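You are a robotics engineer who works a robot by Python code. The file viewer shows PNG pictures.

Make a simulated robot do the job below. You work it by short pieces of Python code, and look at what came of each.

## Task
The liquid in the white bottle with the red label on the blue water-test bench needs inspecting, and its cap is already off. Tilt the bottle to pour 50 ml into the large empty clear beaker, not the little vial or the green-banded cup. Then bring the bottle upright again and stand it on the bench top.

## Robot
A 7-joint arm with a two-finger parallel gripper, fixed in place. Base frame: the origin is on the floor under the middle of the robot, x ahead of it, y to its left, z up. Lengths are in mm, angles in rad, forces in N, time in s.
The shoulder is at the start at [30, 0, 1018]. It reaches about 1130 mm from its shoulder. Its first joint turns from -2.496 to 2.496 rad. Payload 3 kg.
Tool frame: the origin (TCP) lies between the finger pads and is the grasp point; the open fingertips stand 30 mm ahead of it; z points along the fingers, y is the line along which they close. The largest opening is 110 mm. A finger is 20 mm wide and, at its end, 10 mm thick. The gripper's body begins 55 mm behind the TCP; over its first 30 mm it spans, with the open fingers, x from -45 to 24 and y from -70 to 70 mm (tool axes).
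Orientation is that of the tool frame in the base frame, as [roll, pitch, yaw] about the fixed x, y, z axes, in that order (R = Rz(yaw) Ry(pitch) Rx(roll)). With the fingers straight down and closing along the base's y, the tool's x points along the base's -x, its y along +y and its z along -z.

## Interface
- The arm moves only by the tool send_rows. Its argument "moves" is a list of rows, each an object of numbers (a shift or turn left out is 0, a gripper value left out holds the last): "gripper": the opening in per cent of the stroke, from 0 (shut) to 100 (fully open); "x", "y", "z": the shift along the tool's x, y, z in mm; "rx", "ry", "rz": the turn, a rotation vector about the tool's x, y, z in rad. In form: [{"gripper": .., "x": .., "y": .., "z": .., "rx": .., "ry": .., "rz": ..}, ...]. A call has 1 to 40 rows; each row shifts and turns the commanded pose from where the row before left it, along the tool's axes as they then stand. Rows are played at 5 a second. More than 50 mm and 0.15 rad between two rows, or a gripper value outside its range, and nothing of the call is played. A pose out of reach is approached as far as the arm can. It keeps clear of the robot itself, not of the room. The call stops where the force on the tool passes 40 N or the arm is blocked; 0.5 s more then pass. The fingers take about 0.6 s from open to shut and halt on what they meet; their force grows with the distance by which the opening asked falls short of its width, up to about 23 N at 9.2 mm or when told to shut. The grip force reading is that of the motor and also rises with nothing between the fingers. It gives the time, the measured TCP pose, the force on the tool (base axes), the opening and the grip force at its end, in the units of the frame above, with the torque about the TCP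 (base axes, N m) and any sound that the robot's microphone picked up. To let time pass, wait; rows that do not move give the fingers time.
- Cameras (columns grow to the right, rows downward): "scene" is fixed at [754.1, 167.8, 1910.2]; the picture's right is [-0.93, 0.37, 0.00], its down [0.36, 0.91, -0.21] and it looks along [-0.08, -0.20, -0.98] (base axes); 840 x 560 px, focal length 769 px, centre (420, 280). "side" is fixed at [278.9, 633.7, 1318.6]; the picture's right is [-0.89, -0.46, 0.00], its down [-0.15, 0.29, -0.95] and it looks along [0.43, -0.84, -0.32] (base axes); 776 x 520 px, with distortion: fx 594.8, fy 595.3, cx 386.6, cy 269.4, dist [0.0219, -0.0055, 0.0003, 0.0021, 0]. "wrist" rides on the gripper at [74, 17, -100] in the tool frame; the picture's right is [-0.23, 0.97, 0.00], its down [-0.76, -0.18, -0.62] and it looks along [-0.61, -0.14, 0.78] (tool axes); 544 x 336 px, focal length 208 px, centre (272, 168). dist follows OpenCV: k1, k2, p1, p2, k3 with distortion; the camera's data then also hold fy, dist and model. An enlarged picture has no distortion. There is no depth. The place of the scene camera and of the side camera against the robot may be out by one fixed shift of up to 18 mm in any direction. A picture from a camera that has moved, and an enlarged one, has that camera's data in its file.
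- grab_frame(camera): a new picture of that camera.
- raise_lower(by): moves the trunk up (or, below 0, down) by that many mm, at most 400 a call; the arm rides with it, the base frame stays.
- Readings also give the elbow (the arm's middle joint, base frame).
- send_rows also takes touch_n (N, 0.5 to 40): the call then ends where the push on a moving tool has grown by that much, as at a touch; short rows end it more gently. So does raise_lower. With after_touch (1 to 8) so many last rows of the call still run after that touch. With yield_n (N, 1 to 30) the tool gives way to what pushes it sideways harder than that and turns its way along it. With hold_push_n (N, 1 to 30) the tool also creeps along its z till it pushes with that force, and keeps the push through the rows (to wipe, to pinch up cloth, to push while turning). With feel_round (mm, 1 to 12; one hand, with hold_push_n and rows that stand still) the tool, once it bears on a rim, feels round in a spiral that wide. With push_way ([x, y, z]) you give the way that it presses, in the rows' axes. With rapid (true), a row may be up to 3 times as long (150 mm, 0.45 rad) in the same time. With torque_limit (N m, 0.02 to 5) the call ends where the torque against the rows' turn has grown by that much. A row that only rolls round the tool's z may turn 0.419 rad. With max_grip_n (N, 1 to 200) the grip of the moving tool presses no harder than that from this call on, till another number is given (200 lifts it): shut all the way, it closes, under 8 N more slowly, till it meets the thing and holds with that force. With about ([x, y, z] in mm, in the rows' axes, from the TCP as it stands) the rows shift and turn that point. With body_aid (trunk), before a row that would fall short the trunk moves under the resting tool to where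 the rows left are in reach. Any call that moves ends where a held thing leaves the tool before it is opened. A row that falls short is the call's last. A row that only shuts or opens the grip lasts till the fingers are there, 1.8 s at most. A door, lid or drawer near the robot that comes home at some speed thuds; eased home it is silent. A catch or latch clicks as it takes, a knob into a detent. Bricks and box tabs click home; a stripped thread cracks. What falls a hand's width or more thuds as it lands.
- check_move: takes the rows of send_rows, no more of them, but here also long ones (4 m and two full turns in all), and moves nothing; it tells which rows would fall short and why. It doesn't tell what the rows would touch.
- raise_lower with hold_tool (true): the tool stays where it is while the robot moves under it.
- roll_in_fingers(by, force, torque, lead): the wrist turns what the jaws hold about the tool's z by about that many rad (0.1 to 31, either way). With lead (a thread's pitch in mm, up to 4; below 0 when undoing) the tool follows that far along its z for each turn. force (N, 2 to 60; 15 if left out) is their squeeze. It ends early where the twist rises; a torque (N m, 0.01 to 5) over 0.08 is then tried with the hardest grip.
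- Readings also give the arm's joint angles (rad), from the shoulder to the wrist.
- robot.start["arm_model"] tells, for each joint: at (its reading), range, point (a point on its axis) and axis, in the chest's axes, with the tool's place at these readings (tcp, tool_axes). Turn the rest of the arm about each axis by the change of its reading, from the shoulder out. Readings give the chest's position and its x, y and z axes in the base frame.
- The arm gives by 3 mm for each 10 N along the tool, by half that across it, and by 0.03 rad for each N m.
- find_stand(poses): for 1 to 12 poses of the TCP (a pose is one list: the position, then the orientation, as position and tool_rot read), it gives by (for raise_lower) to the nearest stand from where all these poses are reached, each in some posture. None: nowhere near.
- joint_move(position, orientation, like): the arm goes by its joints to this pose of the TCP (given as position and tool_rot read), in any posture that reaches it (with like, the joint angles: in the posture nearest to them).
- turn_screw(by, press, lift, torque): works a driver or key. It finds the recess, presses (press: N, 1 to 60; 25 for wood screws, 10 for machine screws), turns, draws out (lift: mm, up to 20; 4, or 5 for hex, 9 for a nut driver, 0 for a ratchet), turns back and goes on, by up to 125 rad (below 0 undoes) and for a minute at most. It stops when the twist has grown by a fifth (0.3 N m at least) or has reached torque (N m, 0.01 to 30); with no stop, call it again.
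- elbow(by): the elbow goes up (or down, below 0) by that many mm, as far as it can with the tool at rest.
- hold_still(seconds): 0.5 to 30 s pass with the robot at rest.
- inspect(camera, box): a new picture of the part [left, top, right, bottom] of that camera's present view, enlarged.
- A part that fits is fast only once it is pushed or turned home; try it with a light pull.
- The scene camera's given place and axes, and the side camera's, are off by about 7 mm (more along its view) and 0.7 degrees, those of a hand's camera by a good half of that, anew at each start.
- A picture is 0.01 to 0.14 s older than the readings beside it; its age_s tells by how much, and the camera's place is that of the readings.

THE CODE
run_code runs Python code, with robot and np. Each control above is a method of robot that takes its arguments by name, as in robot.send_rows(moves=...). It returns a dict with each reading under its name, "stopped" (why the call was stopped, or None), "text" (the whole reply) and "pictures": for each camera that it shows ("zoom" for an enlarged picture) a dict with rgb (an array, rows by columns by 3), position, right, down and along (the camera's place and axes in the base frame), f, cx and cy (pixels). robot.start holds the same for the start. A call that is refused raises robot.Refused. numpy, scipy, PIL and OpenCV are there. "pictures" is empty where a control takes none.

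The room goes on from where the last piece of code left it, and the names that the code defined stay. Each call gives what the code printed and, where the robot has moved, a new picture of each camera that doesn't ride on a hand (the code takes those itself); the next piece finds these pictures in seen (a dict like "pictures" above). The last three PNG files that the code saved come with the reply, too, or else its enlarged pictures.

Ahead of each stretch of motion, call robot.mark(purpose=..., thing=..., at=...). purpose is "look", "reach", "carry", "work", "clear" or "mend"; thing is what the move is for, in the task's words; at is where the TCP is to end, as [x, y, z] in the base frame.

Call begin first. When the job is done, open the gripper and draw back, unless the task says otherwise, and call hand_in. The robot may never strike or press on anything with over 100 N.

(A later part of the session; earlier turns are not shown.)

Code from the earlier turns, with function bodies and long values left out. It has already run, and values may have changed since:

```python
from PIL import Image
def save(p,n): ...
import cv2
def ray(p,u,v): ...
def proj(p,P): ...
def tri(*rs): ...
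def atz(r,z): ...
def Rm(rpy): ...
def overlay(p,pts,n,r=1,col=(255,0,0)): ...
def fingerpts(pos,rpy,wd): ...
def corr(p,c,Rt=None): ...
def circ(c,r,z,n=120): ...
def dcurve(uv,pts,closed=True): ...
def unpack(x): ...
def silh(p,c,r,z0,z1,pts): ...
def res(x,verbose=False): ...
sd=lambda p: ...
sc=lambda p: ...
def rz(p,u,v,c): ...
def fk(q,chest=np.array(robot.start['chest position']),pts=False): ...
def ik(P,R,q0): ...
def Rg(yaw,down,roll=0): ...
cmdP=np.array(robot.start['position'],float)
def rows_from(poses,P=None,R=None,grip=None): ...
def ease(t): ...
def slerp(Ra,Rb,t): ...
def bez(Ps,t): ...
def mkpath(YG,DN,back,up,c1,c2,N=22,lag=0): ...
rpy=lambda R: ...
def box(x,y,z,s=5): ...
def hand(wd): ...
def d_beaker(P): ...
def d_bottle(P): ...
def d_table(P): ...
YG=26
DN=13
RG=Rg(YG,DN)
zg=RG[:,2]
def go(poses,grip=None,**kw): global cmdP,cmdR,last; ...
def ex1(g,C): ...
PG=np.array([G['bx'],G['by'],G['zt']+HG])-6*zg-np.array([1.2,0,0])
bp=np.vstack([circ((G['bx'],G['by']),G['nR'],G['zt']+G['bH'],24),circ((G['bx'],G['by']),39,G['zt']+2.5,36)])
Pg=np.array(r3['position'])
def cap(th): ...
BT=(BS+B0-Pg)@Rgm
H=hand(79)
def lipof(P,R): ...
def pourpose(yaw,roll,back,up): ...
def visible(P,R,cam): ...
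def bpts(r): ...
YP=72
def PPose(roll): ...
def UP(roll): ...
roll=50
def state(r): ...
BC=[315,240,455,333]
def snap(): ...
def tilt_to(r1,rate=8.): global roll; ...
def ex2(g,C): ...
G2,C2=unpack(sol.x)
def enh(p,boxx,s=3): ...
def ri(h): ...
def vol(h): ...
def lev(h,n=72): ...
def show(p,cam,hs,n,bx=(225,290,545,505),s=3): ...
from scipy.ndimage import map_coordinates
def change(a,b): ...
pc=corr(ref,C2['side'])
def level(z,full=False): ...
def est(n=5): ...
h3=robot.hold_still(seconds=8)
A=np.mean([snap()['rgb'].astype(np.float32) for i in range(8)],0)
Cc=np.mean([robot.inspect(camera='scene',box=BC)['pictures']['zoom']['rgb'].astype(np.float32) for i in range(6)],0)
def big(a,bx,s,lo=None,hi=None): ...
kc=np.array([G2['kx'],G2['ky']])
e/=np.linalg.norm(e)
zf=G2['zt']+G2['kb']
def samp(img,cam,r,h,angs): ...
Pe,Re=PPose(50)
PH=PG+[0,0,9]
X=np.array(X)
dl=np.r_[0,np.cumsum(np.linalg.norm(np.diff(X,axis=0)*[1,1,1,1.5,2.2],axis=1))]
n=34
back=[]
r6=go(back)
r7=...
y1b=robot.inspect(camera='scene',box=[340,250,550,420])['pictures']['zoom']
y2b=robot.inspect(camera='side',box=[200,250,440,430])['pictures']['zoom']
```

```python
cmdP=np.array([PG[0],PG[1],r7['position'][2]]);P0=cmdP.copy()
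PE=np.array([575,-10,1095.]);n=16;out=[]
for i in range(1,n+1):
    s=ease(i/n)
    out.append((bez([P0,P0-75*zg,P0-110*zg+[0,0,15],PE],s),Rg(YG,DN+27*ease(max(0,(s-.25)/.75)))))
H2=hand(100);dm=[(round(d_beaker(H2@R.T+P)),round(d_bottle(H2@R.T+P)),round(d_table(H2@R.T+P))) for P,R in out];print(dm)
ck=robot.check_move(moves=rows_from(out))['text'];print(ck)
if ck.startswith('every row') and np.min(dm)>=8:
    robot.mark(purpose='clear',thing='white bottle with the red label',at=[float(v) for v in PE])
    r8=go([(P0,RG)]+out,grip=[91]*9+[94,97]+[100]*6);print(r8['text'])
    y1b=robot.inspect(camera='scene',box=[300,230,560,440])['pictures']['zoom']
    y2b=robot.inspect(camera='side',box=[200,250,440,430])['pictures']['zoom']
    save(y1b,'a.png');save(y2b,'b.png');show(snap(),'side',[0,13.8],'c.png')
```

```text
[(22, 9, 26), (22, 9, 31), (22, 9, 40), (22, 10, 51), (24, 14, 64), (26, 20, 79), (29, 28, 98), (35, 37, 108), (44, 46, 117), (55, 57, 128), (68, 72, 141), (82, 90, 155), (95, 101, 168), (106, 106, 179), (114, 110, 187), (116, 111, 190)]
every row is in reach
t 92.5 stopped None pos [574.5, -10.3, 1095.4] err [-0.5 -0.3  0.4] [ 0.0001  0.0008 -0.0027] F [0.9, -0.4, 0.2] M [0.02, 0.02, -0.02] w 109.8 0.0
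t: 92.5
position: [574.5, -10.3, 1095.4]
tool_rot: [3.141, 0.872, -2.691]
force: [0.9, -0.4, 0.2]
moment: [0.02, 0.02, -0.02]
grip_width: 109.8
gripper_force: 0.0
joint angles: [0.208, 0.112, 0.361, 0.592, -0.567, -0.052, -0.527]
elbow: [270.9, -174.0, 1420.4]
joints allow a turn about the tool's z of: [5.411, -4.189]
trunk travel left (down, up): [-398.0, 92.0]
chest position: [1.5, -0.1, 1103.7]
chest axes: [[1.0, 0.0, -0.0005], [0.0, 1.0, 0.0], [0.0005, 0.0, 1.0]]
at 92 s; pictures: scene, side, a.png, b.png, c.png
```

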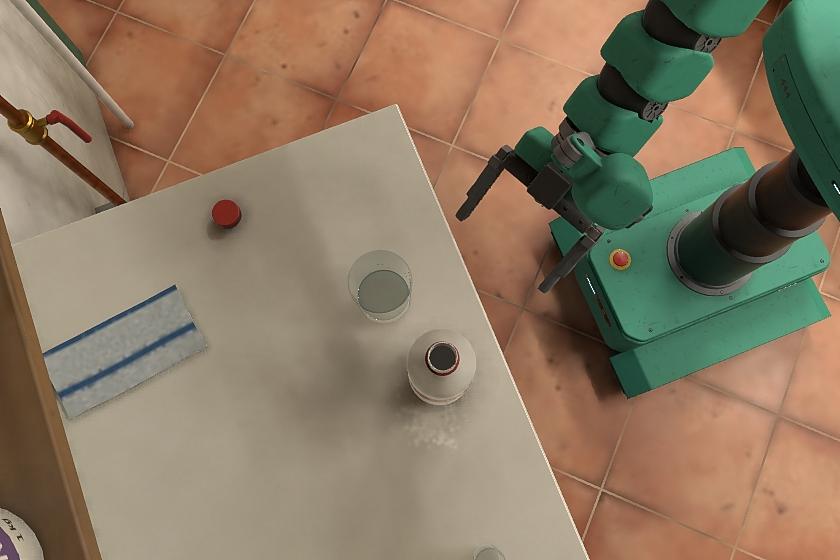

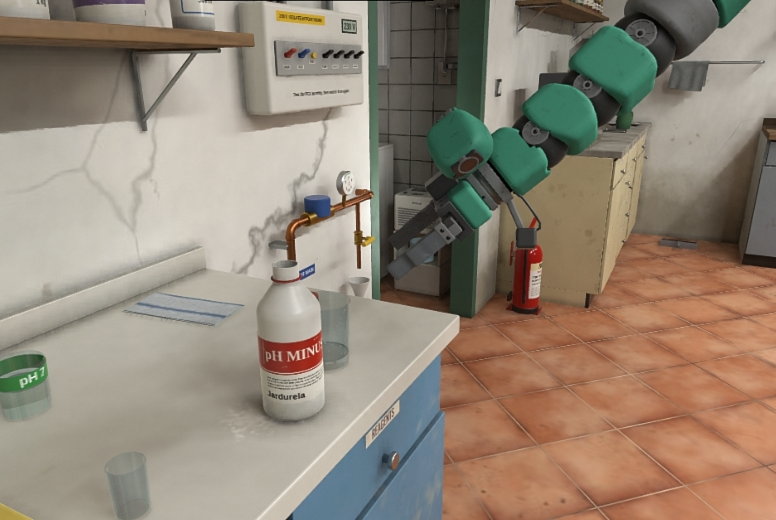

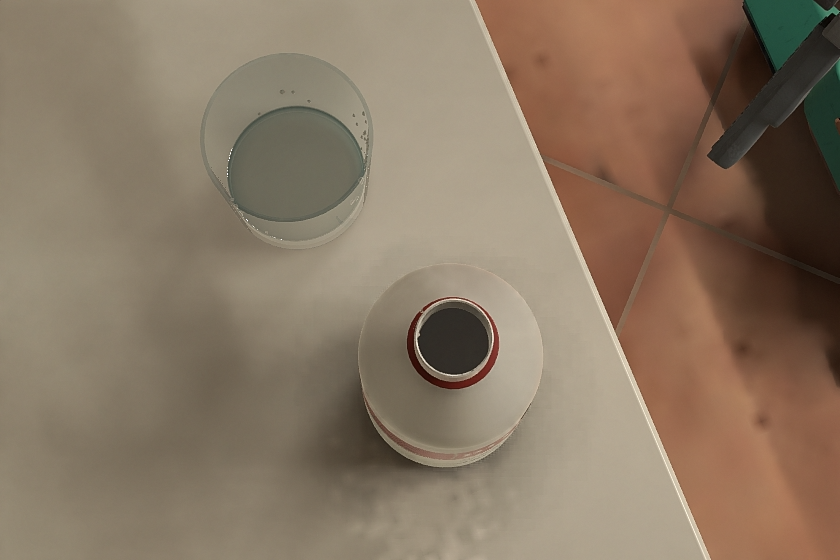

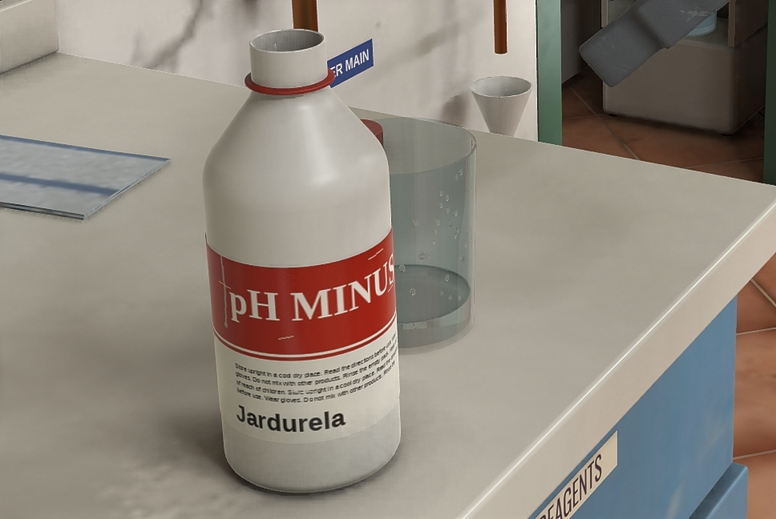

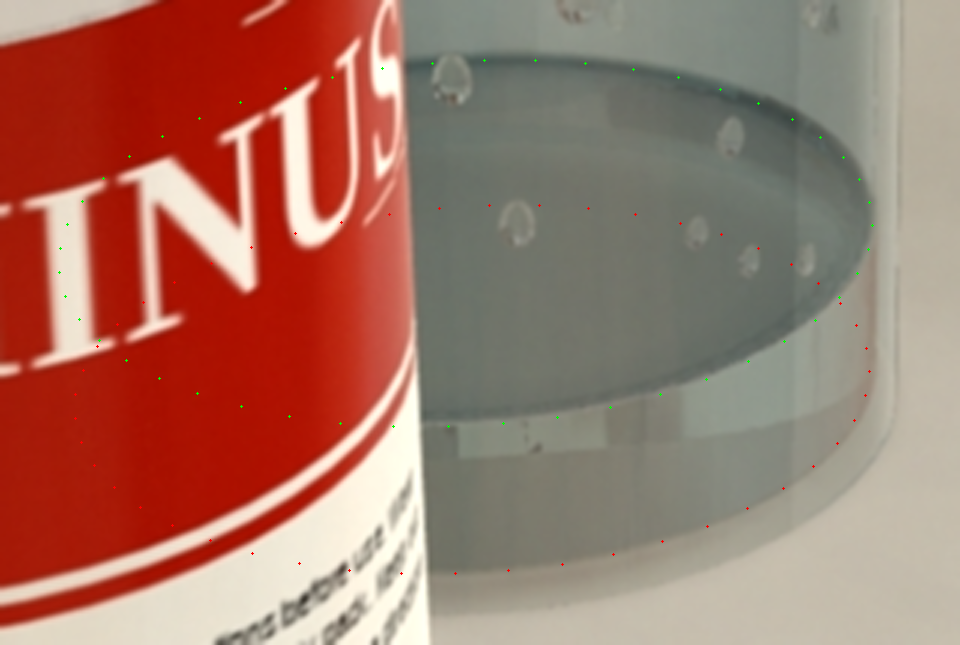

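Request:
hand_in()

```text
Handed in.
```

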